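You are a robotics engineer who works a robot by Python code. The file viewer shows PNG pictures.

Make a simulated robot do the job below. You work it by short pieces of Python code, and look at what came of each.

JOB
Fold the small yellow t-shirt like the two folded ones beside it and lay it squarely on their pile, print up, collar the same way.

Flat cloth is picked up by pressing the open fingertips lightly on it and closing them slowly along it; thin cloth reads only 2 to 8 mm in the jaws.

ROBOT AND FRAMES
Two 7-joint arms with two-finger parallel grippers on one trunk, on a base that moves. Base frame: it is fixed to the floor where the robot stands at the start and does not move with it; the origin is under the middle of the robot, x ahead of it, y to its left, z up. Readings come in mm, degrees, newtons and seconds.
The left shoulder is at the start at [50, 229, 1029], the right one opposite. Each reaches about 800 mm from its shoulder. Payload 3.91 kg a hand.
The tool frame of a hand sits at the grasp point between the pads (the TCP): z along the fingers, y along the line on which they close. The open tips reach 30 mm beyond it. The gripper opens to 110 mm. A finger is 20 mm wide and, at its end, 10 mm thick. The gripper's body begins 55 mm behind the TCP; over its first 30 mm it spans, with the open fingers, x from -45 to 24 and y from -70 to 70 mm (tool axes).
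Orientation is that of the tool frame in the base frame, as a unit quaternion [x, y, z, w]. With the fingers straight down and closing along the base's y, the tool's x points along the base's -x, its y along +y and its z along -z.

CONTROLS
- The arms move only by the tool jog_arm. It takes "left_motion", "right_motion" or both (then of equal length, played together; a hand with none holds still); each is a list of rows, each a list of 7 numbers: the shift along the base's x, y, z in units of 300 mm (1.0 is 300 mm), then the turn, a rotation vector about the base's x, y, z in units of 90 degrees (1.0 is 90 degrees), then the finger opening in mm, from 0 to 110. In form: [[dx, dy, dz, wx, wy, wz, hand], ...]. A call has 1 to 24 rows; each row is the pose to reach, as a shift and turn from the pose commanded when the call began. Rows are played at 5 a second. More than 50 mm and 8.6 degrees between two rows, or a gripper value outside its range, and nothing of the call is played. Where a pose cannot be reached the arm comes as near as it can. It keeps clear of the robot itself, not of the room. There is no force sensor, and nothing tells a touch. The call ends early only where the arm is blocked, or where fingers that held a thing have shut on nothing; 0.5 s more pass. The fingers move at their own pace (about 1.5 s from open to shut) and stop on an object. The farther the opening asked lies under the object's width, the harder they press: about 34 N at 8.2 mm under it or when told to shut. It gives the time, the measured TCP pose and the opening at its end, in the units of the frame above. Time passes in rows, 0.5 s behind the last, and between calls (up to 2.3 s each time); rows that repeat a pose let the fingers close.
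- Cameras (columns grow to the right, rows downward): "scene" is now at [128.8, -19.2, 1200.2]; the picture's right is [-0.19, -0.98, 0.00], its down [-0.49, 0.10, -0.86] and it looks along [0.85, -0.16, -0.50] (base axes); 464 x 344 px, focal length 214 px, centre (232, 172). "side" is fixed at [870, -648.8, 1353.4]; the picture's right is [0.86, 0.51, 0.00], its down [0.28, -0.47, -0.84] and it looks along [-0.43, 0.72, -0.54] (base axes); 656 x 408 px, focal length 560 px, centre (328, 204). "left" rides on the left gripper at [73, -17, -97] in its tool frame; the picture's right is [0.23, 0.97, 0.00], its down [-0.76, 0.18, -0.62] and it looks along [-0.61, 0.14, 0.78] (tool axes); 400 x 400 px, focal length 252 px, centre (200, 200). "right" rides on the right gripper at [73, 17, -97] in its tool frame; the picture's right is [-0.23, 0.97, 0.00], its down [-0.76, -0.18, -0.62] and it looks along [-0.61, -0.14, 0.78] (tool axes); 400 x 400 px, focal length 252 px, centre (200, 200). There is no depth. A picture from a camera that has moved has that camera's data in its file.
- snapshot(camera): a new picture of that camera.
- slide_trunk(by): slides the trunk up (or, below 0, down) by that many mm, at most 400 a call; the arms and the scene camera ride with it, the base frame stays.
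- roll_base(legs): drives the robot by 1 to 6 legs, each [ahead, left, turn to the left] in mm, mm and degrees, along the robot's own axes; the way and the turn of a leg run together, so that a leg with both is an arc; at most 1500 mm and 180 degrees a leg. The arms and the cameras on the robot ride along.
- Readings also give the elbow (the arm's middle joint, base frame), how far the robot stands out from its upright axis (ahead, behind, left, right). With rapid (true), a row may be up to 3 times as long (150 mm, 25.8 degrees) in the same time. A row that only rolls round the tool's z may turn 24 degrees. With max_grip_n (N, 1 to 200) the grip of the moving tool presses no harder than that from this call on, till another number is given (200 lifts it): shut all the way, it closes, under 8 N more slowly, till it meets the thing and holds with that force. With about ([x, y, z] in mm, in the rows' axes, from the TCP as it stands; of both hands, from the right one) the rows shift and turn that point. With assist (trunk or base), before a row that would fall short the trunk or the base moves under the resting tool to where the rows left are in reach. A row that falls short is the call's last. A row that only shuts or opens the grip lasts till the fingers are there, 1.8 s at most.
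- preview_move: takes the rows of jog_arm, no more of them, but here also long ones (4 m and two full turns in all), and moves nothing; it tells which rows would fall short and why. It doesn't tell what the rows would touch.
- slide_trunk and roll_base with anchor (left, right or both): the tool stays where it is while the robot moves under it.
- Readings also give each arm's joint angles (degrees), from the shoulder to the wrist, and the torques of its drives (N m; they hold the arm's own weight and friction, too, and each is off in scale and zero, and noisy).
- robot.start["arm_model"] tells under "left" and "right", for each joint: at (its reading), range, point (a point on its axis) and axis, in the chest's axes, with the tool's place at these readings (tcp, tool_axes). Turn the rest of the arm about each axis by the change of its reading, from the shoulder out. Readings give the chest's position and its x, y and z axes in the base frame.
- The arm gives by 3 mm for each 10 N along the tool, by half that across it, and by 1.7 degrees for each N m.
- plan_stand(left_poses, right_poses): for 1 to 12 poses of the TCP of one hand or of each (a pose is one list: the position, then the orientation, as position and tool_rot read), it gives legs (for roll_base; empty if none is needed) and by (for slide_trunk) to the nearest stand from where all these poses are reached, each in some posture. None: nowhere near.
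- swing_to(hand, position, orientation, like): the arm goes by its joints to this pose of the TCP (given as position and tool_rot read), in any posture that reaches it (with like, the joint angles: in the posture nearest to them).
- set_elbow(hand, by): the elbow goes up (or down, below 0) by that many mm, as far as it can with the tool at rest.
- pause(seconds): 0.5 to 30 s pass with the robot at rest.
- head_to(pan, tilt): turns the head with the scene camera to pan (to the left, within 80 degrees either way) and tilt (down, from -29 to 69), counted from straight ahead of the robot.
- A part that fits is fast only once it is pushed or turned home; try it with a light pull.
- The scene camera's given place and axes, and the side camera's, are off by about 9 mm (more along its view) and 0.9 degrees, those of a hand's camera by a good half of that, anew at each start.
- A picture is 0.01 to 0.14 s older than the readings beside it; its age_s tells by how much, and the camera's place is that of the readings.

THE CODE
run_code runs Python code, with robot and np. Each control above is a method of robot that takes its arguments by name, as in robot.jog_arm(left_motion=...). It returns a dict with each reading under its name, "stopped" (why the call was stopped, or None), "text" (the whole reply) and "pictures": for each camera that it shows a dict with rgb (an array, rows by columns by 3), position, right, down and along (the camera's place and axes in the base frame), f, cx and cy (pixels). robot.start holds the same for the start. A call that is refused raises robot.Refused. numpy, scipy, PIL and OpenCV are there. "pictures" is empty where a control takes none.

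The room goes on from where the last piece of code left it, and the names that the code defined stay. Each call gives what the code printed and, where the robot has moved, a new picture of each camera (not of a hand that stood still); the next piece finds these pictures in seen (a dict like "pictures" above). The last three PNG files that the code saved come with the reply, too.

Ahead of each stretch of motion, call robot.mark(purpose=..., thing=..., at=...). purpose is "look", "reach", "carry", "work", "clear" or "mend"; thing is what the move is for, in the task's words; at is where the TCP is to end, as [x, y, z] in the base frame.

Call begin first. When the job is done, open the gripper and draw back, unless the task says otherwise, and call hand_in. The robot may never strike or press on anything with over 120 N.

Request:
begin()

```text
The code runs in /workdir/runs/start0.
time_s: 0.0
left_position: [528.0, 159.2, 1076.0]
left_tool_rot: [-0.003, 1.0, 0.003, 0.0]
left_finger_gap: 109.9
left_joint angles: [130.1, 20.9, -116.7, 64.1, -52.9, 98.1, -142.8]
left_joint torques: [14.74, -1.67, 4.2, -3.39, 0.18, -0.1, 0.17]
left_elbow: [282.0, 323.0, 1213.1]
right_position: [354.5, -217.6, 1123.4]
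right_tool_rot: [-0.002, 1.0, 0.003, 0.004]
right_finger_gap: 109.9
right_joint angles: [155.2, 44.3, -119.5, 101.8, -43.9, 101.5, -129.9]
right_joint torques: [9.14, -4.62, 5.58, -4.17, 0.0, -0.01, -0.01]
right_elbow: [157.1, -432.8, 1237.0]
trunk travel left (down, up): [-249.0, 254.0]
robot x, y, heading: [2.6, -0.4, -0.1]
stands out: [580.0, 300.0, 400.0, 500.0]
chest position: [0.1, -0.1, 1029.2]
chest axes: [[1.0, 0.0, 0.0], [0.0, 1.0, 0.0], [0.0, 0.0, 1.0]]
head pan, tilt: [-10.9, 30.3]
at 0 s; pictures: scene, right, left, side
```

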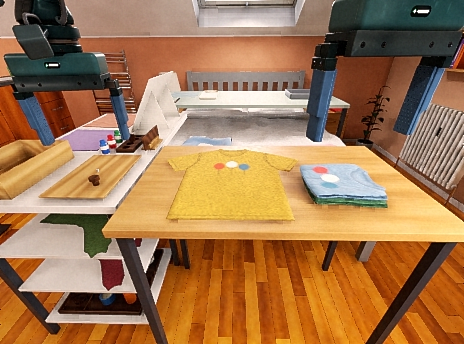

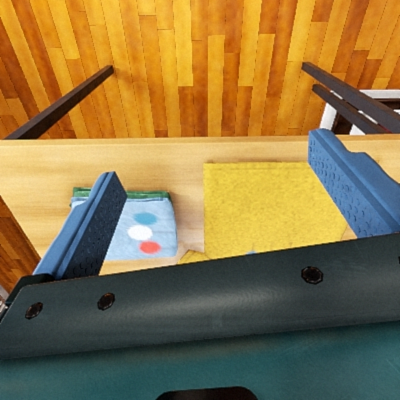

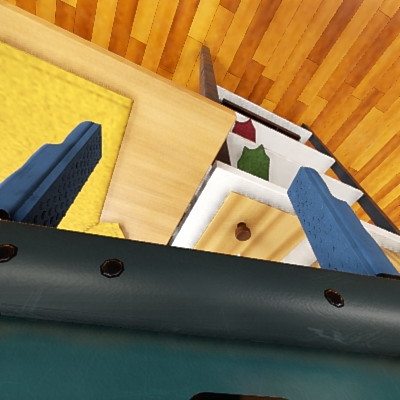

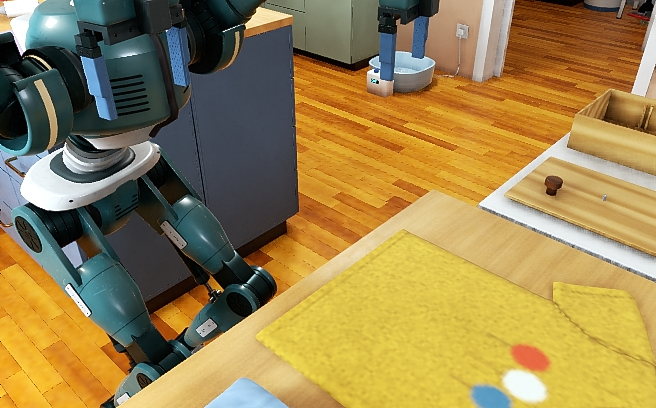

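```python
from PIL import Image
import cv2, os
print(robot.start.keys())
P=robot.start['pictures']
for k,v in P.items():
    print(k,{a:(b if a!='rgb' else b.shape) for a,b in v.items()})
def big(p,name,box=None,s=3):
    im=Image.fromarray(p['rgb'])
    if box: im=im.crop(box)
    im=im.resize((im.width*s,im.height*s),Image.BICUBIC); im.save(name)
big(P['scene'],'scene.png',(140,130,420,250),5)
big(P['right'],'right.png',(40,130,400,290),4)
big(P['side'],'side.png',None,2)
print(robot.start['arm_model'])
print(robot.start['text'])
```

```text
dict_keys(['stopped', 'text', 'time_s', 'left_position', 'left_tool_rot', 'left_finger_gap', 'left_joint angles', 'left_joint torques', 'left_elbow', 'right_position', 'right_tool_rot', 'right_finger_gap', 'right_joint angles', 'right_joint torques', 'right_elbow', 'trunk travel left (down, up)', 'robot x, y, heading', 'stands out', 'chest position', 'chest axes', 'head pan, tilt', 'pictures', 'arm_model'])
scene {'position': array([ 128.8,  -19.2, 1200.2]), 'right': array([-0.1892, -0.9819,  0.    ]), 'down': array([-0.495 ,  0.0954, -0.8636]), 'along': array([ 0.848 , -0.1634, -0.5041]), 'f': 213.7, 'cx': 232.0, 'cy': 172.0, 'age_s': 0.023, 'rgb': (344, 464, 3)}
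right {'position': array([ 281.2, -200.1, 1220.2]), 'right': array([0.2239, 0.9746, 0.0053]), 'down': array([ 0.7588, -0.1778,  0.6266]), 'along': array([ 0.6116, -0.1362, -0.7793]), 'f': 251.7, 'cx': 200.0, 'cy': 200.0, 'age_s': 0.038, 'rgb': (400, 400, 3)}
left {'position': array([ 455.3,  141. , 1173.6]), 'right': array([-0.2326,  0.9725,  0.0045]), 'down': array([0.7609, 0.1791, 0.6237]), 'along': array([ 0.6058,  0.1485, -0.7816]), 'f': 251.7, 'cx': 200.0, 'cy': 200.0, 'age_s': 0.045, 'rgb': (400, 400, 3)}
side {'position': array([ 870. , -648.8, 1353.4]), 'right': array([0.8586, 0.5126, 0.    ]), 'down': array([ 0.2788, -0.4669, -0.8392]), 'along': array([-0.4302,  0.7206, -0.5438]), 'f': 560.5, 'cx': 328.0, 'cy': 204.0, 'age_s': 0.023, 'rgb': (408, 656, 3)}
{'left': {'at': [130.06, 20.94, -116.66, 64.14, -52.9, 98.09, -142.78], 'range': [[-66.0, 170.0], [-23.0, 147.0], [-147.0, 147.0], [2.0, 144.0], [-164.0, 164.0], [-115.0, 115.0], [-172.0, 172.0]], 'point': [[50.0, 164.6, 0.0], [50.0, 229.0, 0.0], [116.5, 262.2, 55.9], [282.3, 323.1, 183.6], [366.5, 279.7, 208.8], [528.0, 158.3, 237.0], [528.0, 158.5, 182.0]], 'axis': [[0.0, -1.0, 0.0], [-0.6436, 0.0, 0.7654], [-0.7148, -0.3574, -0.6011], [0.4524, 0.4191, -0.7872], [-0.7916, 0.5952, -0.1381], [0.6005, 0.7996, 0.0045], [-0.0006, -0.0052, 1.0]], 'slides': [False, False, False, False, False, False, False], 'tcp': [528.1, 159.2, 47.0], 'tool_axes': [[-1.0, -0.0056, -0.0006], [-0.0056, 1.0, 0.0052], [0.0006, 0.0052, -1.0]]}, 'right': {'at': [155.24, 44.32, -119.45, 101.79, -43.87, 101.46, -129.93], 'range': [[-66.0, 170.0], [-23.0, 147.0], [-147.0, 147.0], [2.0, 144.0], [-164.0, 164.0], [-115.0, 115.0], [-172.0, 172.0]], 'point': [[50.0, -164.6, 0.0], [50.0, -229.0, 0.0], [77.9, -294.0, 60.4], [156.9, -433.1, 208.3],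 [225.7, -372.0, 242.3], [353.2, -218.5, 284.4], [353.6, -218.2, 229.4]], 'axis': [[0.0, -1.0, 0.0], [0.9081, 0.0, -0.4188], [0.2997, -0.6986, 0.6497], [-0.6468, 0.3518, 0.6766], [0.6253, 0.7526, 0.2064], [-0.7689, 0.6393, -0.002], [0.0065, 0.0048, -1.0]], 'slides': [False, False, False, False, False, False, False], 'tcp': [354.5, -217.5, 94.4], 'tool_axes': [[-1.0, -0.0033, -0.0066], [-0.0033, 1.0, 0.0048], [0.0065, 0.0048, -1.0]]}}
time_s: 0.0
left_position: [528.0, 159.2, 1076.0]
left_tool_rot: [-0.003, 1.0, 0.003, 0.0]
left_finger_gap: 109.9
left_joint angles: [130.1, 20.9, -116.7, 64.1, -52.9, 98.1, -142.8]
left_joint torques: [14.74, -1.67, 4.2, -3.39, 0.18, -0.1, 0.17]
left_elbow: [282.0, 323.0, 1213.1]
right_position: [354.5, -217.6, 1123.4]
right_tool_rot: [-0.002, 1.0, 0.003, 0.004]
right_finger_gap: 109.9
right_joint angles: [155.2, 44.3, -119.5, 101.8, -43.9, 101.5, -129.9]
right_joint torques: [9.14, -4.62, 5.58, -4.17, 0.0, -0.01, -0.01]
right_elbow: [157.1, -432.8, 1237.0]
trunk travel left (down, up): [-249.0, 254.0]
robot x, y, heading: [2.6, -0.4, -0.1]
stands out: [580.0, 300.0, 400.0, 500.0]
chest position: [0.1, -0.1, 1029.2]
chest axes: [[1.0, 0.0, 0.0], [0.0, 1.0, 0.0], [0.0, 0.0, 1.0]]
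head pan, tilt: [-10.9, 30.3]
at 0 s; pictures: scene.png, right.png, side.png
```

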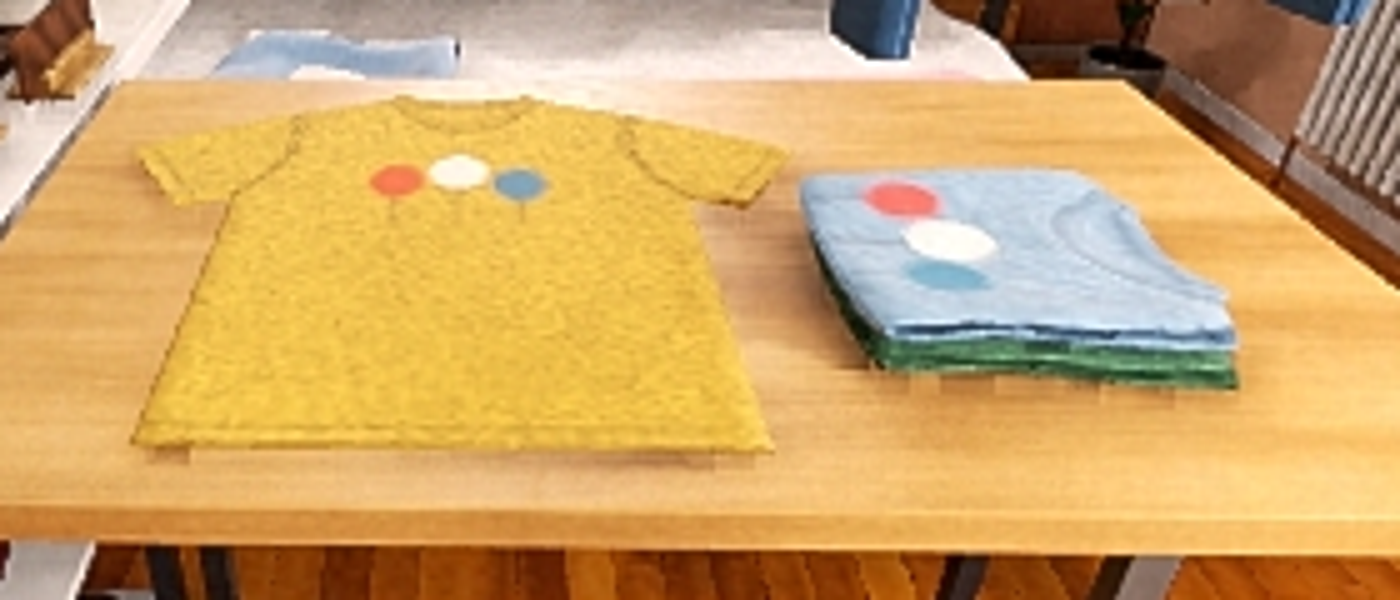

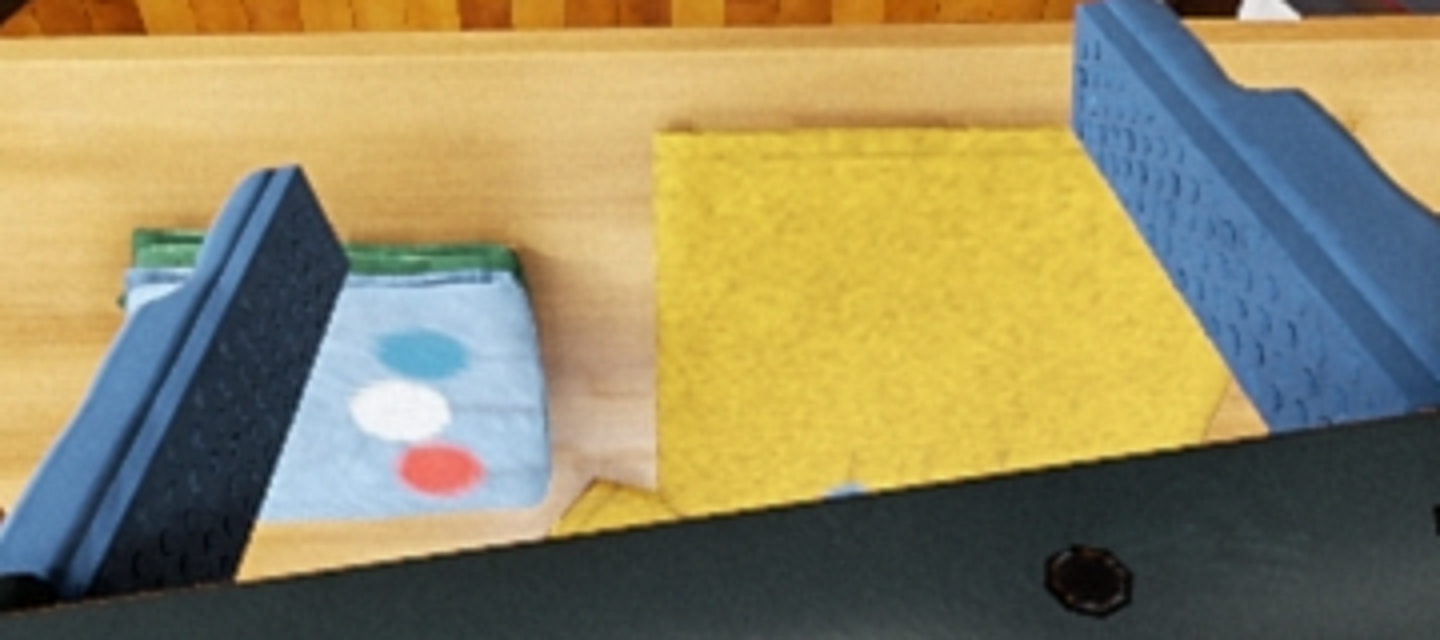

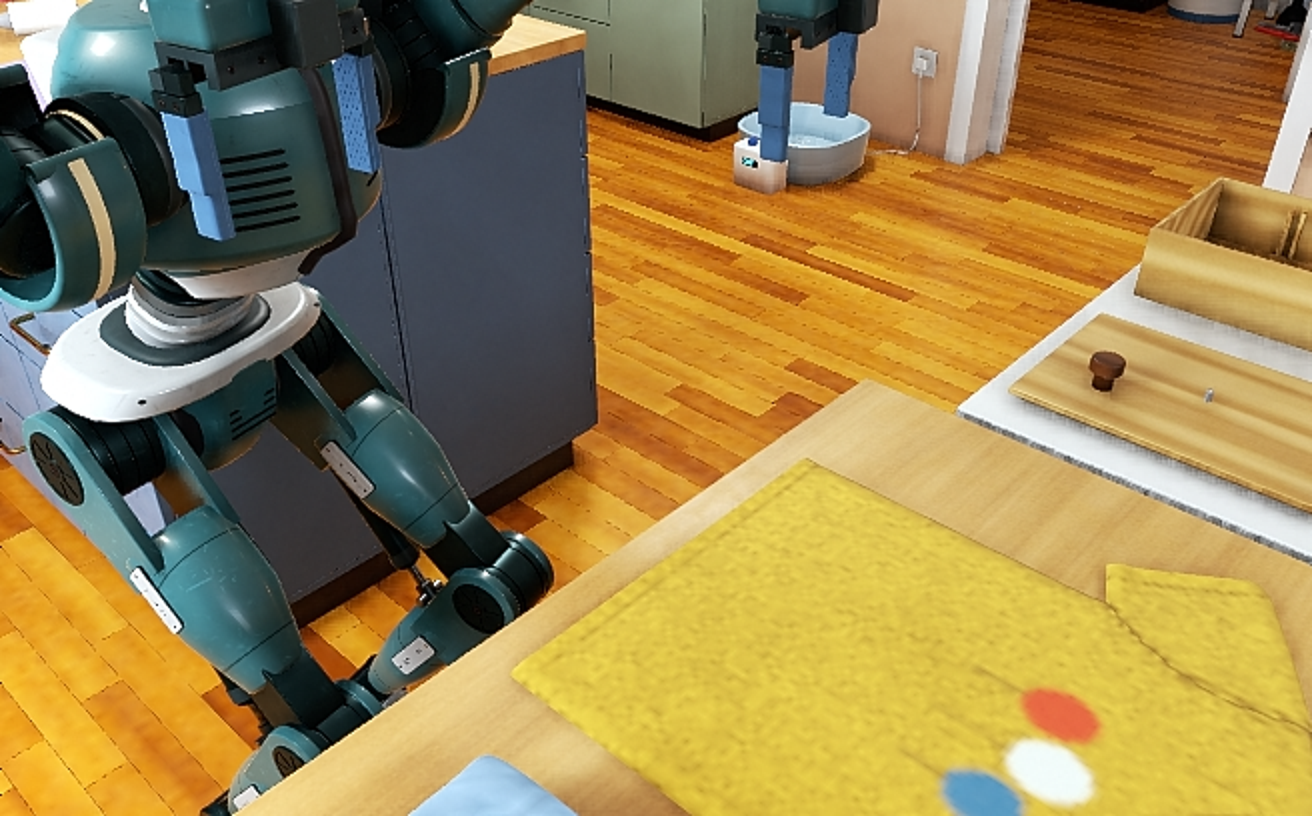

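```python
def ray(p,u,v):
    d=p['along']+p['right']*(u-p['cx'])/p['f']+p['down']*(v-p['cy'])/p['f']
    return p['position'],d/np.linalg.norm(d)
def tri(*obs):
    A=np.zeros((3,3));b=np.zeros(3);R=[]
    for p,u,v in obs:
        o,d=ray(p,u,v);M=np.eye(3)-np.outer(d,d);A+=M;b+=M@o;R.append((o,M))
    x=np.linalg.solve(A,b)
    return x.round(1),[round(float(np.linalg.norm(M@(x-o))),1) for o,M in R]
def onz(p,u,v,z):
    o,d=ray(p,u,v);return (o+d*(z-o[2])/d[2]).round(1)
def proj(p,x):
    d=np.array(x,float)-p['position'];z=d@p['along']
    return np.array([p['cx']+p['f']*(d@p['right'])/z,p['cy']+p['f']*(d@p['down'])/z])
sc=lambda u,v:(P['scene'],140+u/5,130+v/5)
sd=lambda u,v:(P['side'],u/2,v/2)
rt=lambda u,v:(P['right'],40+u/4,130+v/4)
print('hemL',tri(sc(133,441),sd(808,458),(P['left'],133,100)))
print('hemR',tri(sc(773,451),sd(511,676),rt(655,133)))
print('red',tri(sc(397,181),sd(1061,714)))
print('white',tri(sc(459,172),sd(1049,772)))
print('blue',tri(sc(519,185),sd(982,795)))
print('slvLlow',tri(sc(174,204),sd(1107,565)))
print('slvLup',tri(sc(137,151),sd(1255,582)))
print('slvRlow',tri(sc(750,207),rt(597,481)))
print('pile white',tri(sc(950,241),rt(401,411)))
print('pile red',tri(sc(901,199),rt(439,468)))
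print('pile blue',tri(sc(949,274),rt(422,354)))
print('table corner', tri((P['scene'],102,233),sd(866,379),(P['left'],234,115)))
```

```text
hemL (array([586.2,  74.1, 805.4]), [3.0, 1.5, 2.1])
hemR (array([ 517.8, -252.2,  806.8]), [10.5, 4.0, 7.1])
red (array([ 838.4, -105.6,  811.2]), [2.2, 2.2])
white (array([ 843.4, -154.4,  811.4]), [2.3, 2.3])
blue (array([ 813.8, -193.5,  812.8]), [3.7, 3.7])
slvLlow (array([832.4,  58.1, 810.6]), [0.1, 0.1])
slvLup (array([927.3,  91.3, 810.7]), [1.4, 1.4])
slvRlow (array([ 707.4, -325.4,  842.8]), [6.5, 6.5])
pile white (array([ 601.6, -397.7,  871.4]), [7.0, 7.0])
pile red (array([ 641.1, -389.9,  877.5]), [5.3, 5.3])
pile blue (array([ 564.2, -372. ,  875.8]), [7.0, 7.0])
table corner (array([575. , 228.1, 797.1]), [3.7, 3.7, 3.9])
at 0 s; pictures: none, as the robot has not moved
```

```python
def ortho(p,z,x0=400,x1=1050,y0=-750,y1=250,s=1.2,grid=True):
    H=int((x1-x0)*s);W=int((y1-y0)*s)
    X=x1-np.arange(H)/s;Y=y1-np.arange(W)/s
    XX,YY=np.meshgrid(X,Y,indexing='ij')
    D=np.stack([XX,YY,np.full_like(XX,z)],-1)-p['position']
    zz=D@p['along'];zz[zz<1]=1
    u=p['cx']+p['f']*(D@p['right'])/zz-0.5;v=p['cy']+p['f']*(D@p['down'])/zz-0.5
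    im=cv2.remap(p['rgb'],u.astype('f4'),v.astype('f4'),cv2.INTER_CUBIC)
    im=np.ascontiguousarray(im)
    if grid:
        for x in range(int(np.ceil(x0/100)*100),x1+1,100):
            r=int((x1-x)*s);cv2.line(im,(0,r),(W,r),(0,0,0),1);cv2.putText(im,str(x),(2,r-3),0,0.45,(0,0,255),1)
        for y in range(int(np.ceil(y0/100)*100),y1+1,100):
            c=int((y1-y)*s);cv2.line(im,(c,0),(c,H),(0,0,0),1);cv2.putText(im,str(y),(c+2,12),0,0.45,(0,0,255),1)
    return im
Image.fromarray(ortho(P['scene'],808)).save('o1.png')
Image.fromarray(ortho(P['side'],808)).save('o2.png')
Image.fromarray(ortho(P['right'],808)).save('o3.png')
```

```text
at 0 s; pictures: o1.png, o2.png, o3.png
```

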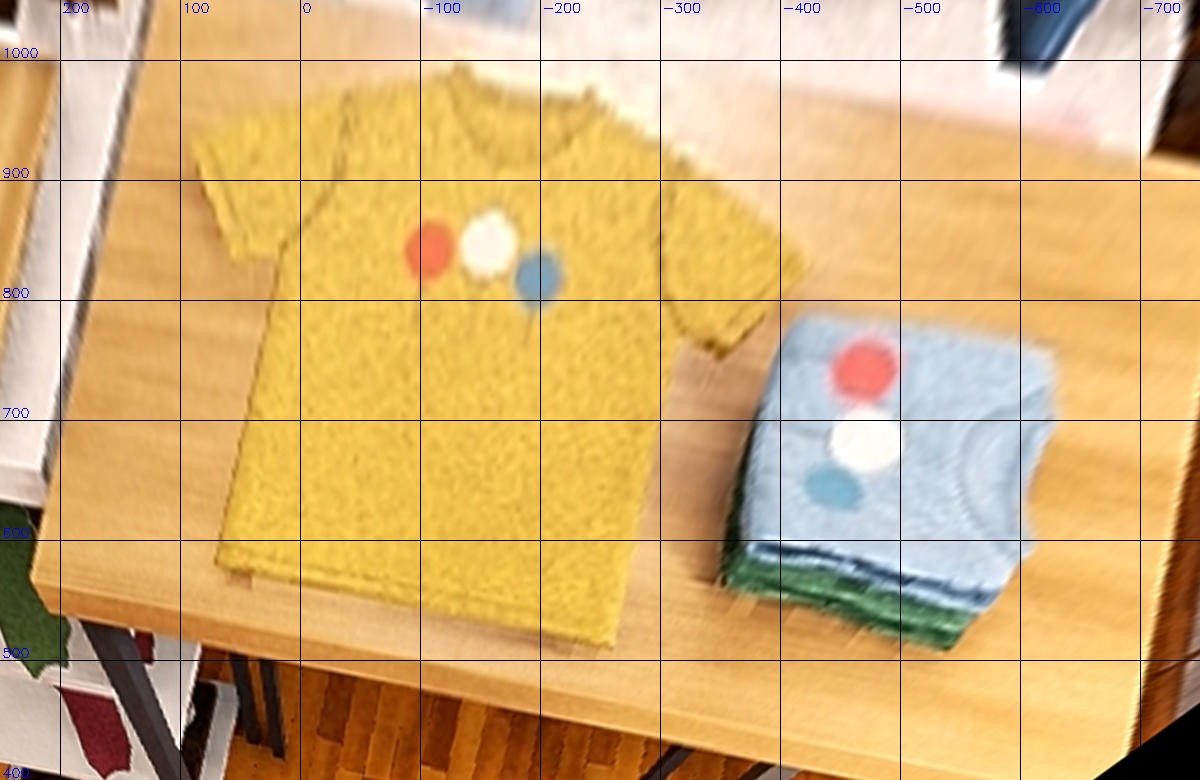

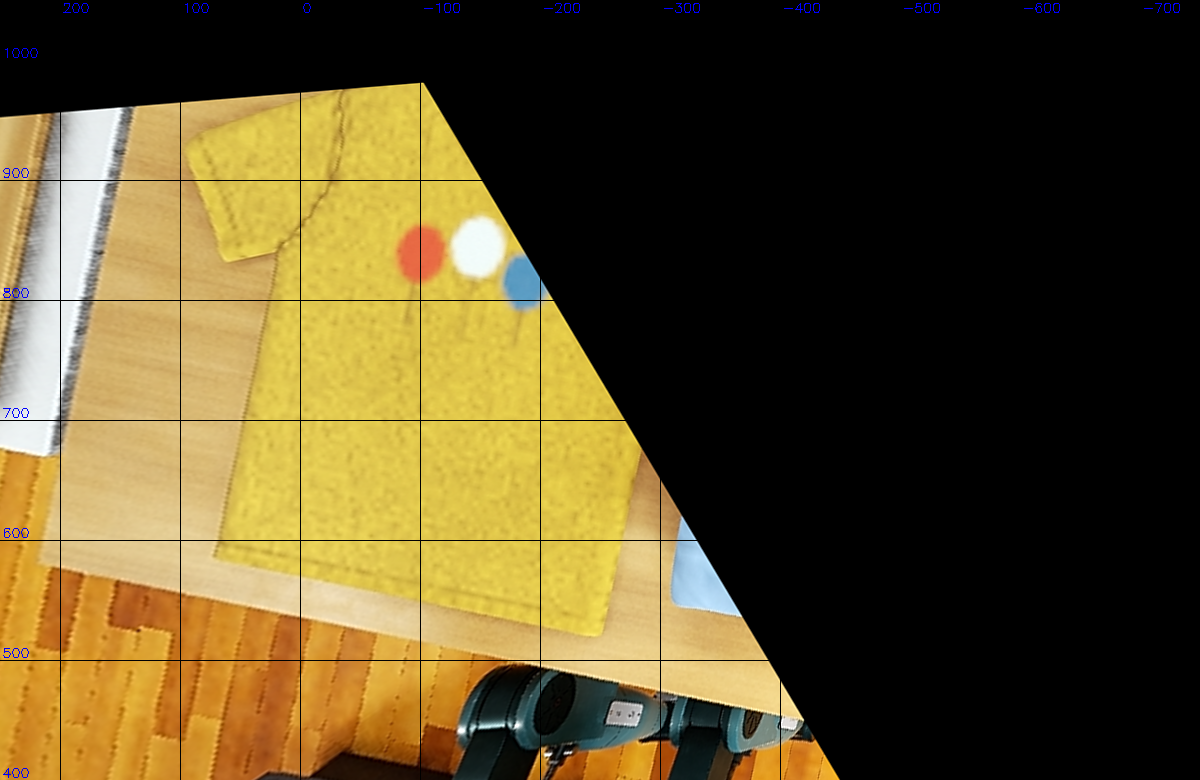

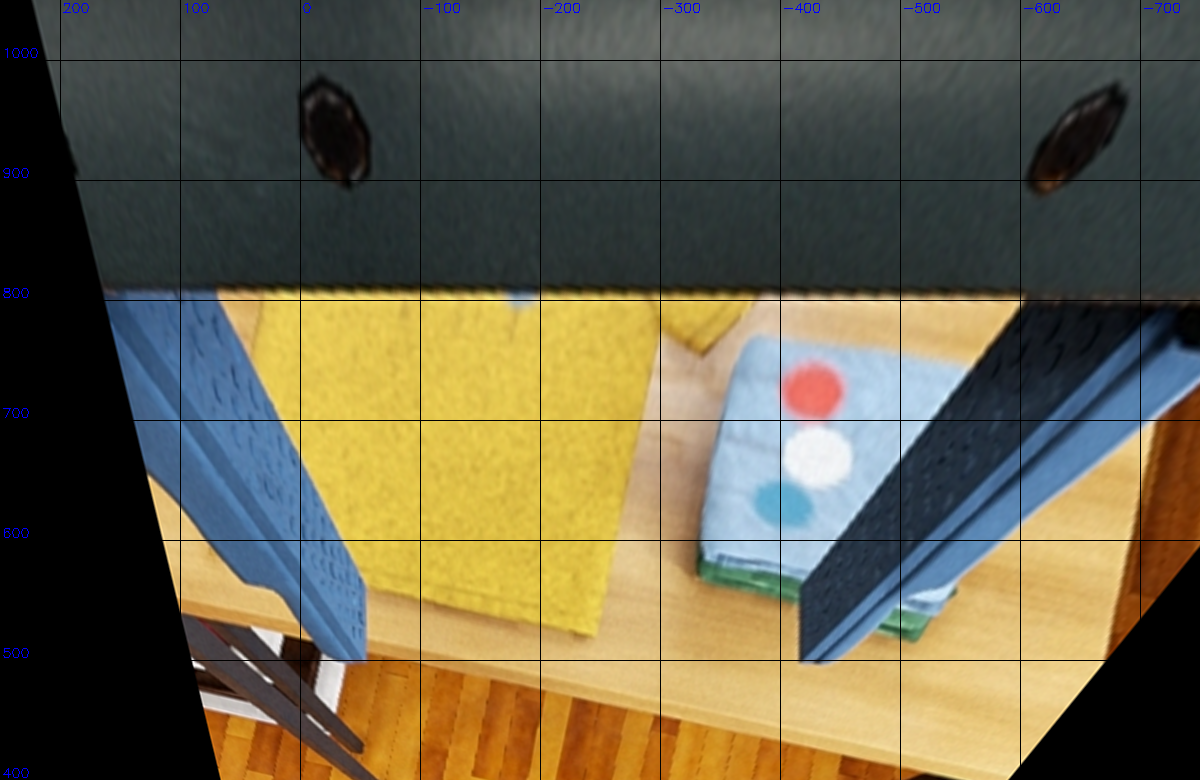

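```python
def snap(cam,n=1):
    ps=[robot.snapshot(camera=cam)['pictures'][cam] for _ in range(n)]
    p=dict(ps[-1]);p['rgb']=np.mean([q['rgb'] for q in ps],0).round().astype('u1');return p
S0={c:snap(c,4) for c in ['scene','side','right','left']}
TH=np.radians(-11.6);O=np.array([552.,-89.])
EU=np.array([np.cos(TH),np.sin(TH),0]);EV=np.array([-np.sin(TH),np.cos(TH),0]);EZ=np.array([0,0,1.])
def W(u,v,z): return np.array([O[0],O[1],0])+u*EU+v*EV+z*EZ
def UV(x): d=np.array(x,float)-np.array([O[0],O[1],0]);return np.array([d@EU,d@EV,d[2]]).round(1)
def orthoT(p,z,u0=-100,u1=520,v0=-520,v1=340,s=1.5,step=50,grid=True):
    H=int((u1-u0)*s);Wd=int((v1-v0)*s)
    U,V=np.meshgrid(u1-np.arange(H)/s,v1-np.arange(Wd)/s,indexing='ij')
    D=W(0,0,z)+U[...,None]*EU+V[...,None]*EV-p['position']
    zz=D@p['along'];zz[zz<1]=1
    a=p['cx']+p['f']*(D@p['right'])/zz-0.5;b=p['cy']+p['f']*(D@p['down'])/zz-0.5
    im=np.ascontiguousarray(cv2.remap(p['rgb'],a.astype('f4'),b.astype('f4'),cv2.INTER_CUBIC))
    if grid:
        g=im.copy()
        for x in range(int(np.ceil(u0/step)*step),u1+1,step):
            r=int((u1-x)*s);cv2.line(g,(0,r),(Wd,r),(0,0,0),1)
        for y in range(int(np.ceil(v0/step)*step),v1+1,step):
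            c=int((v1-y)*s);cv2.line(g,(c,0),(c,H),(0,0,0),1)
        im=cv2.addWeighted(im,0.7,g,0.3,0)
        for x in range(int(np.ceil(u0/step)*step),u1+1,step): cv2.putText(im,str(x),(2,int((u1-x)*s)-3),0,0.45,(0,0,255),1)
        for y in range(int(np.ceil(v0/step)*step),v1+1,step): cv2.putText(im,str(y),(int((v1-y)*s)+2,12),0,0.45,(0,0,255),1)
    return im
Image.fromarray(orthoT(S0['scene'],808)).save('o1.png')
Image.fromarray(orthoT(S0['side'],808)).save('o2.png')
a=Image.fromarray(S0['scene']['rgb']).crop((290,155,400,215)).resize((1100,600),Image.LANCZOS)
b=Image.fromarray(S0['right']['rgb']).crop((65,175,190,265)).resize((833,600),Image.LANCZOS)
c=Image.new('RGB',(1933,600));c.paste(a,(0,0));c.paste(b,(1100,0));c.save('pile.png')
def ony(p,u,v,y):
    o,d=ray(p,u,v);return (o+d*(y-o[1])/d[1]).round(0)
for nm,u,v,y in [('skirt front',135,180,0),('left knee front',276,285,150),('left knee',240,300,110),('right knee',165,372,-100),('chest front',185,100,0),('skirt L',159,150,130)]:
    print(nm,ony(S0['side'],u,v,y))
print('cabinet',onz(S0['side'],286,232,0),onz(S0['side'],232,258,0))
print('legs',[UV(onz(S0['right'],u,v,0)) for u,v in [(111,68),(305,66),(315,90)]])
```

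```text
skirt front [ 21.   0. 769.]
left knee front [251. 150. 476.]
left knee [169. 110. 422.]
right knee [ 112. -100.  342.]
chest front [198.   0. 981.]
skirt L [-43. 130. 763.]
cabinet [-240.5  873.6    0. ] [-322.5  624.8    0. ]
legs [array([ -12.4, -550.9,    0. ]), array([  0.4, 296. ,   0. ]), array([101.6, 366. ,   0. ])]
at 0 s; pictures: o1.png, o2.png, pile.png
```

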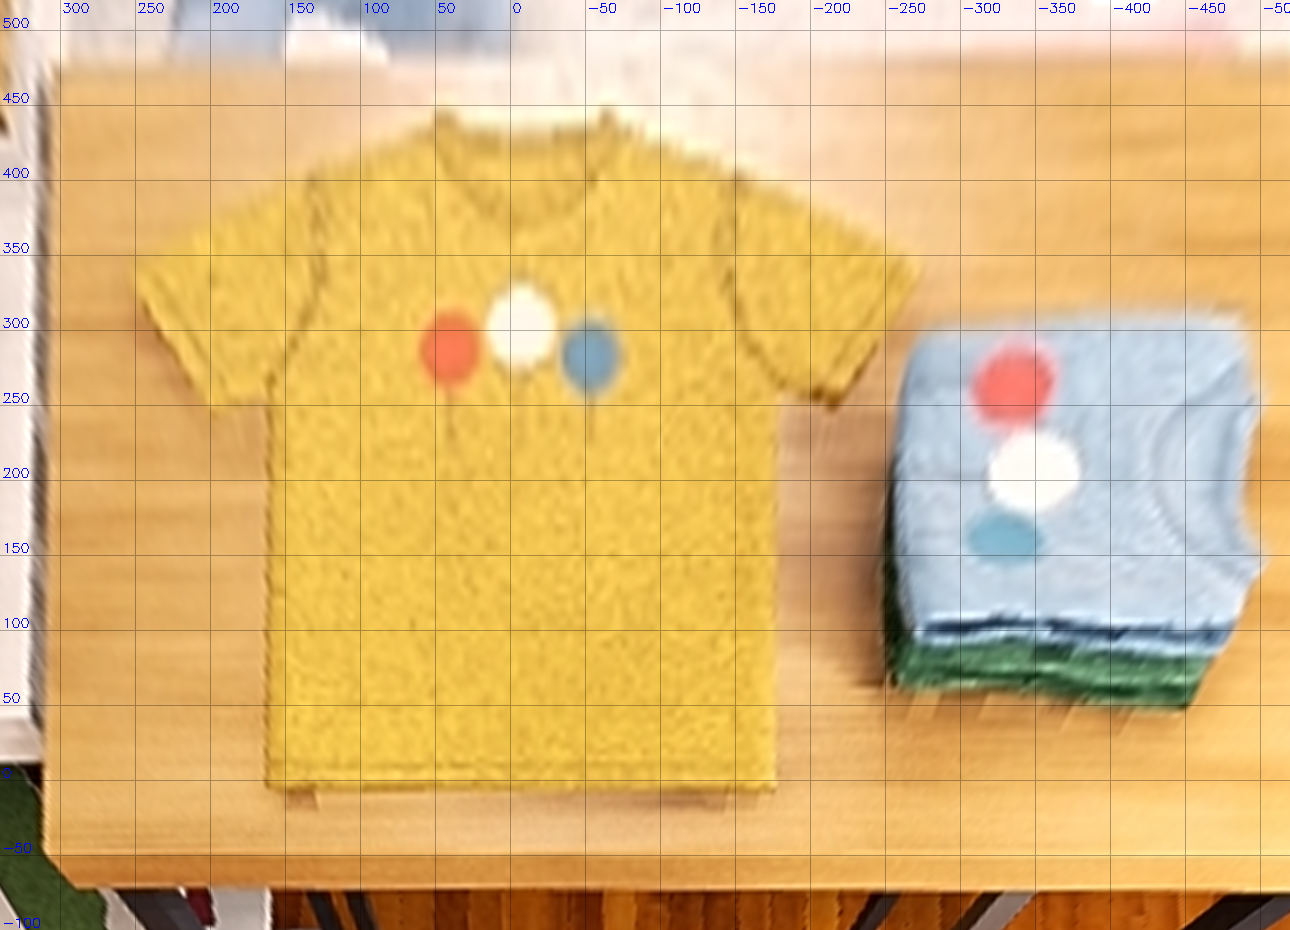

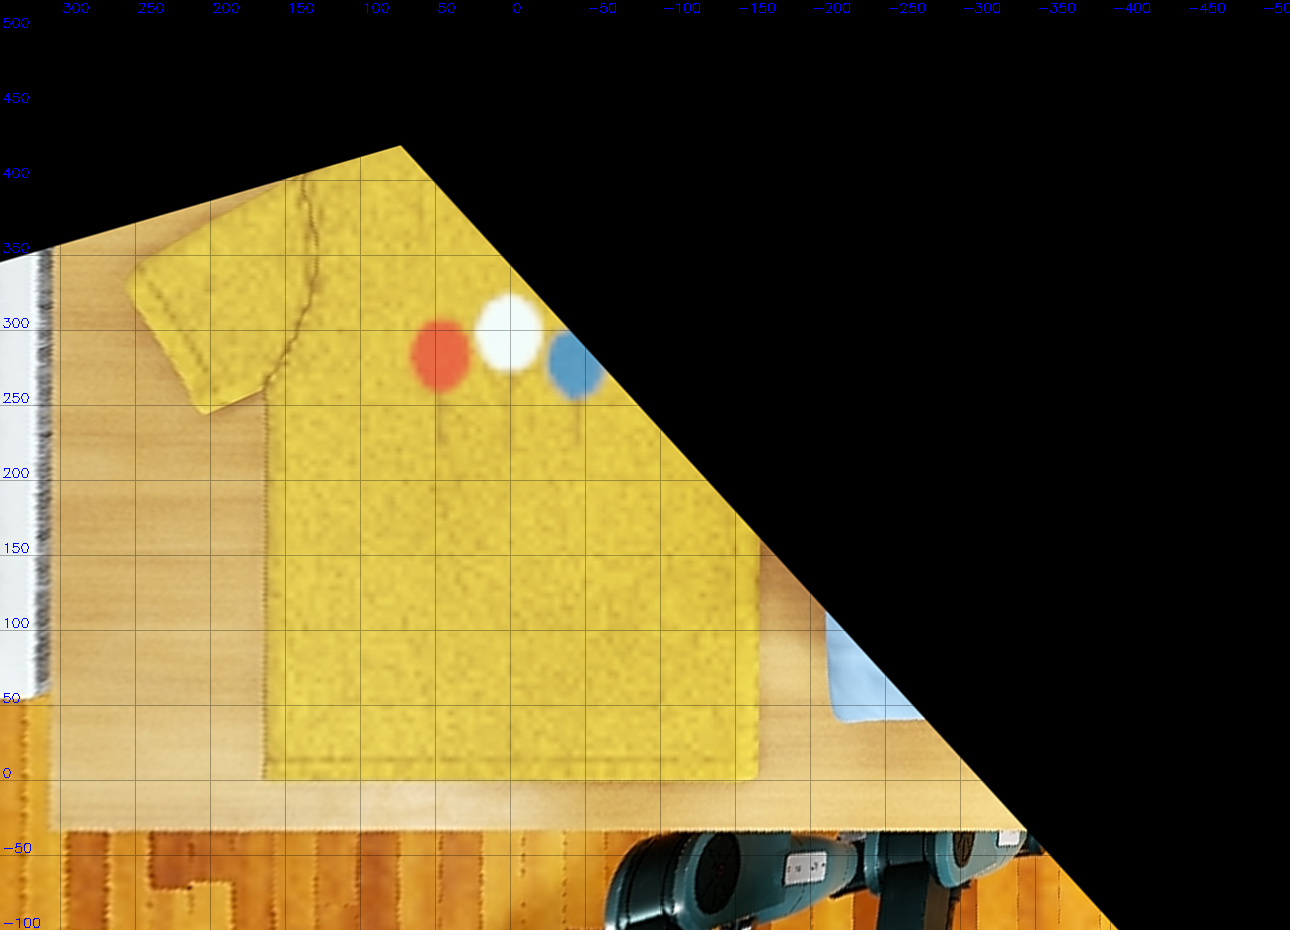

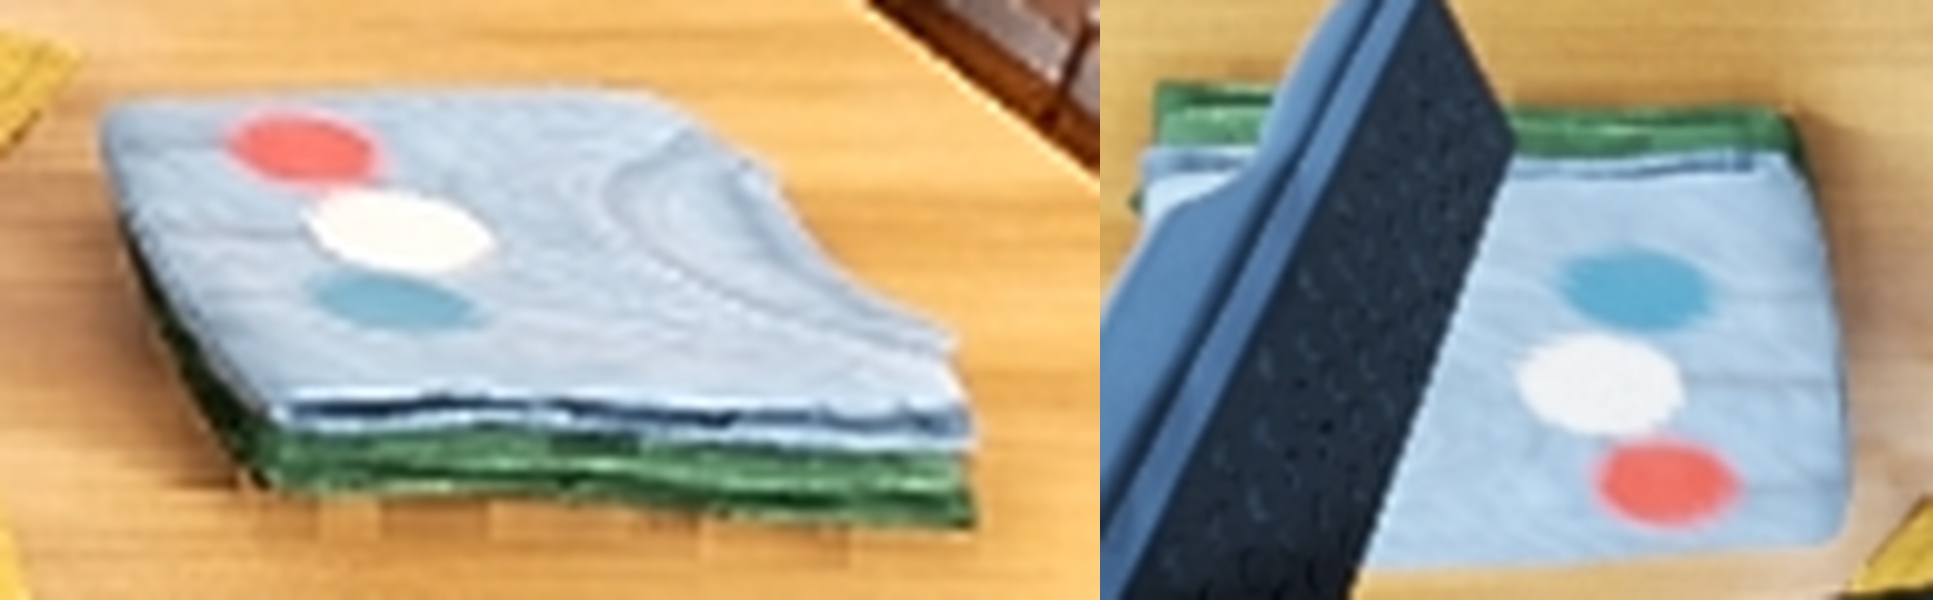

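```python
from scipy.spatial.transform import Rotation as Rot
from scipy.optimize import least_squares
AM=robot.start['arm_model']
def fk(h,q):
    m=AM[h];R=np.eye(3);t=np.zeros(3);pts=[]
    for i in range(7):
        a=np.array(m['axis'][i]);a=a/np.linalg.norm(a);p=np.array(m['point'][i])
        pts.append(R@p+t)
        Ri=Rot.from_rotvec(a*np.radians(q[i]-m['at'][i])).as_matrix()
        t=R@(p-Ri@p)+t;R=R@Ri
    return R@np.array(m['tcp'])+t,R@np.array(m['tool_axes']).T,np.array(pts)
def ik(h,pos,Rm,q0,w=0.02):
    lo,hi=np.array(AM[h]['range']).T;q0=np.clip(q0,lo+1.1,hi-1.1)
    def f(q):
        p,R,_=fk(h,q)
        return np.r_[p-pos,200*Rot.from_matrix(R@Rm.T).as_rotvec(),w*(q-q0)]
    s=least_squares(f,q0,bounds=(lo+1,hi-1));return s.x,np.linalg.norm(s.fun[:6])
# orientation in table frame (u,v,z): yaw about z, then lean about the tool's closing axis (pitch), then about the horizontal tool-x (roll)
R0=np.diag([-1.,1,-1])
def RT(yaw=0,pitch=0,roll=0):
    # pitch>0: fingers point towards yaw direction (away from the camera side); roll>0: fingers point to the left of it
    return (Rot.from_euler('z',yaw,degrees=True)*Rot.from_euler('x',roll,degrees=True)*Rot.from_euler('y',-pitch,degrees=True)).as_matrix()@R0
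print(RT(0,30,0)[:,2],RT(0,0,30)[:,2])
def test(stand,seq,qs):
    su,sv,hd,cz=stand;Rz=Rot.from_euler('z',hd,degrees=True).as_matrix()
    qs=dict(qs)
    for nm,d in seq:
        out=nm+': ';pp={}
        for h,(tip,R) in d.items():
            tcp=np.array(tip,float)-30*R[:,2]
            q,e=ik(h,Rz.T@(tcp-[su,sv,cz]),Rz.T@R,np.array(qs[h]));qs[h]=q
            p,Rr,pts=fk(h,q);pp[h]=np.vstack([np.linspace(pts[1],pts[3],8),np.linspace(pts[3],pts[5],8),np.linspace(pts[5],p-60*Rr[:,2],5)])
            out+=f"{h[0]} e={e:.0f} q={q.round().astype(int).tolist()} elb={pts[3].round().astype(int).tolist()} "
        dm=np.linalg.norm(pp['left'][:,None]-pp['right'][None],axis=-1).min()
        print(out,'dmin',round(dm))
    return qs
qs0={h:AM[h]['at'] for h in AM}
ZT=805
def seq1(pr=20):
    return [('mid',{'left':((60,50,ZT+150),RT(90)),'right':((250,-150,ZT+150),RT(0,pr))}),
    ('grasp',{'left':((18,-92,ZT),RT(180)),'right':((395,-92,ZT),RT(0,pr))}),
    ('lift',{'left':((18,-20,ZT+170),RT(180)),'right':((395,-20,ZT+170),RT(0,pr))}),
    ('rot45',{'left':((20,140,ZT+300),RT(135)),'right':((287,-127,ZT+300),RT(-45,pr))}),
    ('top',{'left':((70,215,ZT+350),RT(90)),'right':((70,-162,ZT+350),RT(-90,pr))}),
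    ('rev',{'left':((240,215,ZT+170),RT(90)),'right':((240,-162,ZT+170),RT(-90,pr))}),
    ('end',{'left':((70,215,ZT+10),RT(90,0,-30)),'right':((70,-162,ZT+10),RT(-90,pr,30))})]
for st in [(-250,-20,0,1029),(-250,-20,0,1129),(-230,0,0,1100)]:
    print(st);test(st,seq1(),qs0)
```

```text
[ 0.5        0.        -0.8660254] [ 0.         0.5       -0.8660254]
(-250, -20, 0, 1029)
mid: l e=0 q=[169, 6, -142, 120, -14, 55, -45] elb=[125, 249, 301] r e=0 q=[136, 30, -124, 103, -71, 66, -117] elb=[251, -368, 192]  dmin 231
grasp: l e=0 q=[149, -22, -128, 113, -21, 34, 72] elb=[205, 98, 236] r e=0 q=[106, 8, -126, 62, -75, 56, -129] elb=[350, -255, 75]  dmin 184
lift: l e=0 q=[165, 5, -124, 116, -18, 61, 63] elb=[142, 240, 297] r e=0 q=[116, -6, -116, 39, -65, 78, -139] elb=[330, -180, 124]  dmin 182
rot45: l e=0 q=[168, 39, -120, 112, -29, 97, 15] elb=[112, 411, 244] r e=0 q=[140, 6, -123, 61, -56, 96, -95] elb=[258, -246, 230]  dmin 302
top: l e=0 q=[159, 45, -113, 96, -40, 114, -39] elb=[142, 437, 212] r e=0 q=[169, 14, -129, 90, -31, 108, -43] elb=[120, -289, 297]  dmin 302
rev: l e=0 q=[132, 39, -122, 87, -59, 89, -51] elb=[245, 410, 161] r e=0 q=[140, 6, -139, 80, -46, 86, -47] elb=[262, -249, 226]  dmin 302
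end: l e=54 q=[138, 59, -146, 143, -107, 60, -9] elb=[174, 490, 114] r e=0 q=[130, 7, -128, 142, -99, 74, 43] elb=[294, -249, 192]  dmin 313
(-250, -20, 0, 1129)
mid: l e=0 q=[159, -3, -146, 127, -17, 35, -43] elb=[178, 202, 282] r e=0 q=[125, 30, -127, 108, -86, 58, -107] elb=[284, -370, 148]  dmin 231
grasp: l e=0 q=[123, -22, -132, 109, -64, 33, 104] elb=[294, 99, 142] r e=0 q=[94, 6, -125, 57, -84, 50, -126] elb=[360, -247, 8]  dmin 202
lift: l e=0 q=[140, 7, -116, 124, -50, 54, 91] elb=[257, 251, 231] r e=0 q=[107, -2, -116, 50, -75, 69, -131] elb=[348, -201, 83]  dmin 203
rot45: l e=0 q=[146, 48, -105, 128, -45, 90, 30] elb=[180, 446, 180] r e=0 q=[133, 12, -122, 77, -64, 86, -83] elb=[282, -276, 202]  dmin 303
top: l e=0 q=[140, 56, -99, 114, -51, 108, -28] elb=[173, 476, 142] r e=0 q=[163, 18, -128, 108, -36, 94, -33] elb=[148, -308, 284]  dmin 302
rev: l e=0 q=[114, 45, -112, 94, -73, 85, -45] elb=[266, 434, 88] r e=0 q=[130, 6, -140, 86, -53, 75, -38] elb=[295, -251, 189]  dmin 302
end: l e=27 q=[90, 67, -128, 143, -151, 67, 4] elb=[188, 507, -12] r e=0 q=[106, 4, -136, 135, -119, 83, 52] elb=[352, -236, 73]  dmin 304
(-230, 0, 0, 1100)
mid: l e=0 q=[168, -8, -144, 127, -2, 39, -52] elb=[130, 176, 296] r e=0 q=[130, 35, -127, 113, -84, 61, -109] elb=[259, -394, 160]  dmin 231
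grasp: l e=0 q=[126, -22, -125, 110, -61, 38, 106] elb=[285, 98, 155] r e=0 q=[100, 12, -127, 69, -85, 50, -122] elb=[354, -279, 42]  dmin 195
lift: l e=0 q=[140, 7, -109, 122, -47, 60, 94] elb=[253, 246, 235] r e=0 q=[113, 4, -116, 60, -74, 69, -127] elb=[339, -233, 113]  dmin 212
rot45: l e=0 q=[142, 45, -94, 126, -41, 95, 37] elb=[196, 433, 184] r e=0 q=[138, 15, -122, 81, -62, 88, -84] elb=[261, -295, 218]  dmin 303
top: l e=0 q=[134, 53, -86, 113, -47, 113, -20] elb=[194, 464, 144] r e=0 q=[169, 21, -129, 109, -34, 98, -36] elb=[119, -325, 287]  dmin 302
rev: l e=0 q=[111, 46, -101, 98, -75, 92, -39] elb=[267, 436, 79] r e=0 q=[137, 10, -141, 92, -52, 76, -39] elb=[272, -272, 212]  dmin 302
end: l e=55 q=[98, 57, -128, 143, -136, 71, 7] elb=[232, 481, 15] r e=1 q=[111, 7, -134, 143, -117, 84, 53] elb=[344, -252, 96]  dmin 296
at 0 s; pictures: none, as the robot has not moved
```

```python
def seq1(pr=20):
    return [('mid',{'left':((100,50,ZT+150),RT(90)),'right':((250,-200,ZT+150),RT(0,pr))}),
    ('grasp',{'left':((18,-92,ZT),RT(180)),'right':((395,-92,ZT),RT(0,pr))}),
    ('lift',{'left':((18,-20,ZT+170),RT(180)),'right':((395,-20,ZT+170),RT(0,pr))}),
    ('rot45',{'left':((50,140,ZT+300),RT(135,0,-10)),'right':((317,-127,ZT+300),RT(-45,pr,10))}),
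    ('top',{'left':((160,215,ZT+350),RT(90,0,-20)),'right':((160,-162,ZT+350),RT(-90,pr,20))}),
    ('rev',{'left':((330,215,ZT+170),RT(90,0,-20)),'right':((330,-162,ZT+170),RT(-90,pr,20))}),
    ('end',{'left':((160,215,ZT+10),RT(90,0,-30)),'right':((160,-162,ZT+10),RT(-90,pr,30))}),
    ('mid',{'left':((280,150,ZT+100),RT(90,0,-20)),'right':((140,-100,ZT+100),RT(-45,pr,0))}),
    ('pinch2',{'left':((310,20,ZT),RT(180,-10)),'right':((160,20,ZT),RT(0,20))}),
    ]
def seq2():
    return [('over',{'left':((230,-470,ZT+270),RT(180,-10,15)),'right':((80,-470,ZT+270),RT(0,20,-15))}),
    ('down',{'left':((230,-250,ZT+55),RT(180,-10,30)),'right':((80,-250,ZT+55),RT(0,20,-30))})]
for st in [(-265,-90,0,1029),(-265,-90,0,1100)]:
    print(st);q=test(st,seq1(22),qs0);test((-265,-260,0,st[3]),seq2(),q)
```

```text
(-265, -90, 0, 1029)
mid: l e=0 q=[160, 20, -146, 116, -31, 62, -45] elb=[165, 325, 272] r e=0 q=[135, 26, -124, 100, -72, 65, -115] elb=[261, -349, 193]  dmin 260
grasp: l e=0 q=[158, -22, -140, 123, 3, 26, 42] elb=[172, 101, 256] r e=0 q=[102, -4, -125, 47, -74, 59, -130] elb=[353, -189, 53]  dmin 193
lift: l e=0 q=[169, 14, -134, 123, -20, 61, 55] elb=[122, 288, 297] r e=10 q=[106, -22, -93, 13, -91, 83, -145] elb=[319, -94, 77]  dmin 160
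rot45: l e=0 q=[169, 44, -125, 111, -44, 101, 7] elb=[106, 433, 227] r e=0 q=[123, 1, -92, 48, -87, 102, -88] elb=[312, -212, 166]  dmin 296
top: l e=0 q=[161, 50, -122, 92, -60, 99, -56] elb=[130, 457, 195] r e=0 q=[142, 9, -99, 77, -67, 114, -25] elb=[241, -258, 243]  dmin 295
rev: l e=0 q=[130, 41, -127, 78, -69, 71, -62] elb=[243, 422, 148] r e=0 q=[118, 1, -113, 59, -83, 93, -34] elb=[327, -215, 140]  dmin 295
end: l e=0 q=[125, 78, -134, 134, -118, 63, -28] elb=[123, 529, 35] r e=0 q=[112, 7, -117, 114, -101, 88, 21] elb=[340, -251, 110]  dmin 295
mid: l e=0 q=[121, 47, -117, 99, -85, 70, -41] elb=[249, 442, 108] r e=0 q=[114, 7, -99, 102, -82, 96, -43] elb=[334, -249, 125]  dmin 228
pinch2: l e=0 q=[108, 19, -121, 77, -75, 65, 53] elb=[337, 316, 82] r e=0 q=[103, -6, -105, 92, -98, 76, -81] elb=[350, -179, 65]  dmin 143
over: l e=13 q=[122, -22, -90, 33, -64, 87, 60] elb=[287, 94, 149] r e=0 q=[133, 46, -85, 121, -68, 114, -109] elb=[215, -439, 159]  dmin 152
down: l e=0 q=[101, 33, -101, 100, -79, 53, 67] elb=[316, 382, 48] r e=0 q=[112, -9, -103, 104, -83, 103, -78] elb=[333, -163, 109]  dmin 164
(-265, -90, 0, 1100)
mid: l e=0 q=[151, 21, -146, 121, -42, 52, -37] elb=[208, 328, 249] r e=0 q=[127, 26, -126, 105, -83, 59, -108] elb=[285, -350, 163]  dmin 260
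grasp: l e=0 q=[139, -22, -142, 121, -35, 18, 76] elb=[246, 101, 205] r e=0 q=[93, -5, -124, 43, -80, 55, -128] elb=[357, -183, 5]  dmin 195
lift: l e=0 q=[161, 10, -135, 129, -28, 47, 62] elb=[165, 270, 286] r e=1 q=[100, -22, -100, 15, -88, 78, -142] elb=[326, -95, 45]  dmin 162
rot45: l e=0 q=[169, 46, -133, 123, -48, 89, 10] elb=[106, 442, 219] r e=0 q=[120, 6, -100, 62, -83, 92, -79] elb=[319, -240, 154]  dmin 296
top: l e=0 q=[162, 56, -131, 105, -63, 89, -52] elb=[119, 477, 174] r e=0 q=[140, 11, -104, 90, -67, 105, -17] elb=[250, -271, 234]  dmin 295
rev: l e=0 q=[127, 42, -134, 83, -71, 61, -59] elb=[250, 426, 134] r e=0 q=[115, 1, -119, 65, -84, 86, -28] elb=[336, -217, 120]  dmin 295
end: l e=0 q=[114, 74, -138, 131, -133, 54, -18] elb=[147, 523, 26] r e=0 q=[105, 3, -125, 111, -109, 83, 26] elb=[352, -229, 71]  dmin 295
mid: l e=0 q=[113, 47, -119, 101, -93, 63, -36] elb=[260, 444, 80] r e=0 q=[110, 5, -107, 104, -88, 88, -39] elb=[344, -239, 99]  dmin 228
pinch2: l e=0 q=[98, 19, -118, 75, -84, 62, 55] elb=[347, 315, 31] r e=0 q=[98, -9, -114, 90, -102, 68, -77] elb=[352, -164, 35]  dmin 149
over: l e=0 q=[117, -21, -95, 39, -65, 82, 63] elb=[302, 97, 124] r e=0 q=[133, 49, -95, 131, -73, 104, -104] elb=[211, -450, 147]  dmin 157
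down: l e=0 q=[96, 32, -108, 99, -84, 44, 67] elb=[323, 376, 24] r e=0 q=[105, -12, -112, 103, -89, 97, -74] elb=[341, -147, 71]  dmin 164
at 0 s; pictures: none, as the robot has not moved
```

```python
def brief(r):
    print('stopped',r['stopped'],'t',r['time_s'],'base',r['robot x, y, heading'],'chest',r['chest position'])
    for h in ['left','right']:
        if h+'_position' in r: print(h,'tcpUV',UV(r[h+'_position']),'gap',r[h+'_finger_gap'],'q',r[h+'_joint angles'],'tau',r[h+'_joint torques'])
def leg_to(cur,u,v,hd):
    d=W(u,v,0)[:2]-np.array(cur[:2]);th=np.radians(hd-cur[2]);a=np.radians(cur[2])+th/2
    l=np.array([[np.cos(a),np.sin(a)],[-np.sin(a),np.cos(a)]])@d/np.sinc(th/2/np.pi)
    return [float(l[0]),float(l[1]),float(np.degrees(th))]
leg=leg_to([0,0,0],-260,-65,-11.6);print(leg)
robot.mark(purpose='reach',thing='yellow t-shirt',at=W(395,-92,835).round().tolist())
r=robot.roll_base(legs=[leg]);brief(r)
r=robot.slide_trunk(by=70);brief(r)
r=robot.head_to(pan=0,tilt=45);brief(r);print(r['text'])
```

```text
[293.4314094825161, -71.27558423032143, -11.6]
stopped None t 2.3 base [279.7, -100.0, -11.7] chest [282.8, -100.9, 1029.1]
left tcpUV [ 266.4   93.4 1075.9] gap 109.9 q [130.1, 20.9, -116.7, 64.2, -52.9, 98.1, -142.8] tau [14.79, -1.37, 4.27, -3.39, 0.19, -0.11, 0.16]
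right tcpUV [  92.9 -283.2 1123.3] gap 109.9 q [155.2, 44.3, -119.5, 101.8, -43.9, 101.5, -129.9] tau [9.23, -4.9, 5.55, -4.17, 0.0, -0.02, -0.03]
stopped None t 3.7 base [283.4, -99.8, -11.6] chest [283.1, -101.1, 1098.8]
left tcpUV [ 267.    93.4 1145.5] gap 109.9 q [130.1, 20.9, -116.8, 64.2, -52.8, 98.1, -142.8] tau [15.28, -0.92, 4.44, -3.25, 0.25, -0.23, 0.21]
right tcpUV [  93.7 -283.5 1192.3] gap 109.9 q [155.2, 44.3, -119.5, 101.8, -43.9, 101.4, -129.9] tau [9.78, -5.11, 6.05, -4.39, 0.1, 0.07, -0.09]
stopped None t 4.9 base [283.3, -99.8, -11.6] chest [282.8, -101.0, 1098.8]
left tcpUV [ 266.7   93.3 1146. ] gap 109.9 q [130.2, 21.0, -116.8, 64.2, -52.8, 98.0, -142.8] tau [14.67, -1.69, 4.1, -3.34, 0.18, -0.11, 0.16]
right tcpUV [  93.3 -283.3 1193.1] gap 109.9 q [155.2, 44.3, -119.5, 101.8, -43.9, 101.4, -130.0] tau [9.07, -4.68, 5.57, -4.22, 0.0, -0.02, -0.01]
time_s: 4.9
left_position: [832.0, -51.2, 1146.0]
left_tool_rot: [0.098, 0.995, 0.003, 0.0]
left_finger_gap: 109.9
left_joint angles: [130.2, 21.0, -116.8, 64.2, -52.8, 98.0, -142.8]
left_joint torques: [14.67, -1.69, 4.1, -3.34, 0.18, -0.11, 0.16]
left_elbow: [624.0, 158.9, 1283.2]
right_position: [586.4, -385.3, 1193.1]
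right_tool_rot: [0.099, 0.995, 0.003, 0.004]
right_finger_gap: 109.9
right_joint angles: [155.2, 44.3, -119.5, 101.8, -43.9, 101.4, -130.0]
right_joint torques: [9.07, -4.68, 5.57, -4.22, 0.0, -0.02, -0.01]
right_elbow: [349.9, -557.1, 1306.8]
trunk travel left (down, up): [-319.0, 184.0]
robot x, y, heading: [283.3, -99.8, -11.6]
stands out: [580.0, 300.0, 400.0, 500.0]
chest position: [282.8, -101.0, 1098.8]
chest axes: [[0.9796, -0.2011, 0.0], [0.2011, 0.9796, 0.0], [0.0, 0.0, 1.0]]
head pan, tilt: [0.1, 45.1]
at 5 s; pictures: scene, right, left, side
```

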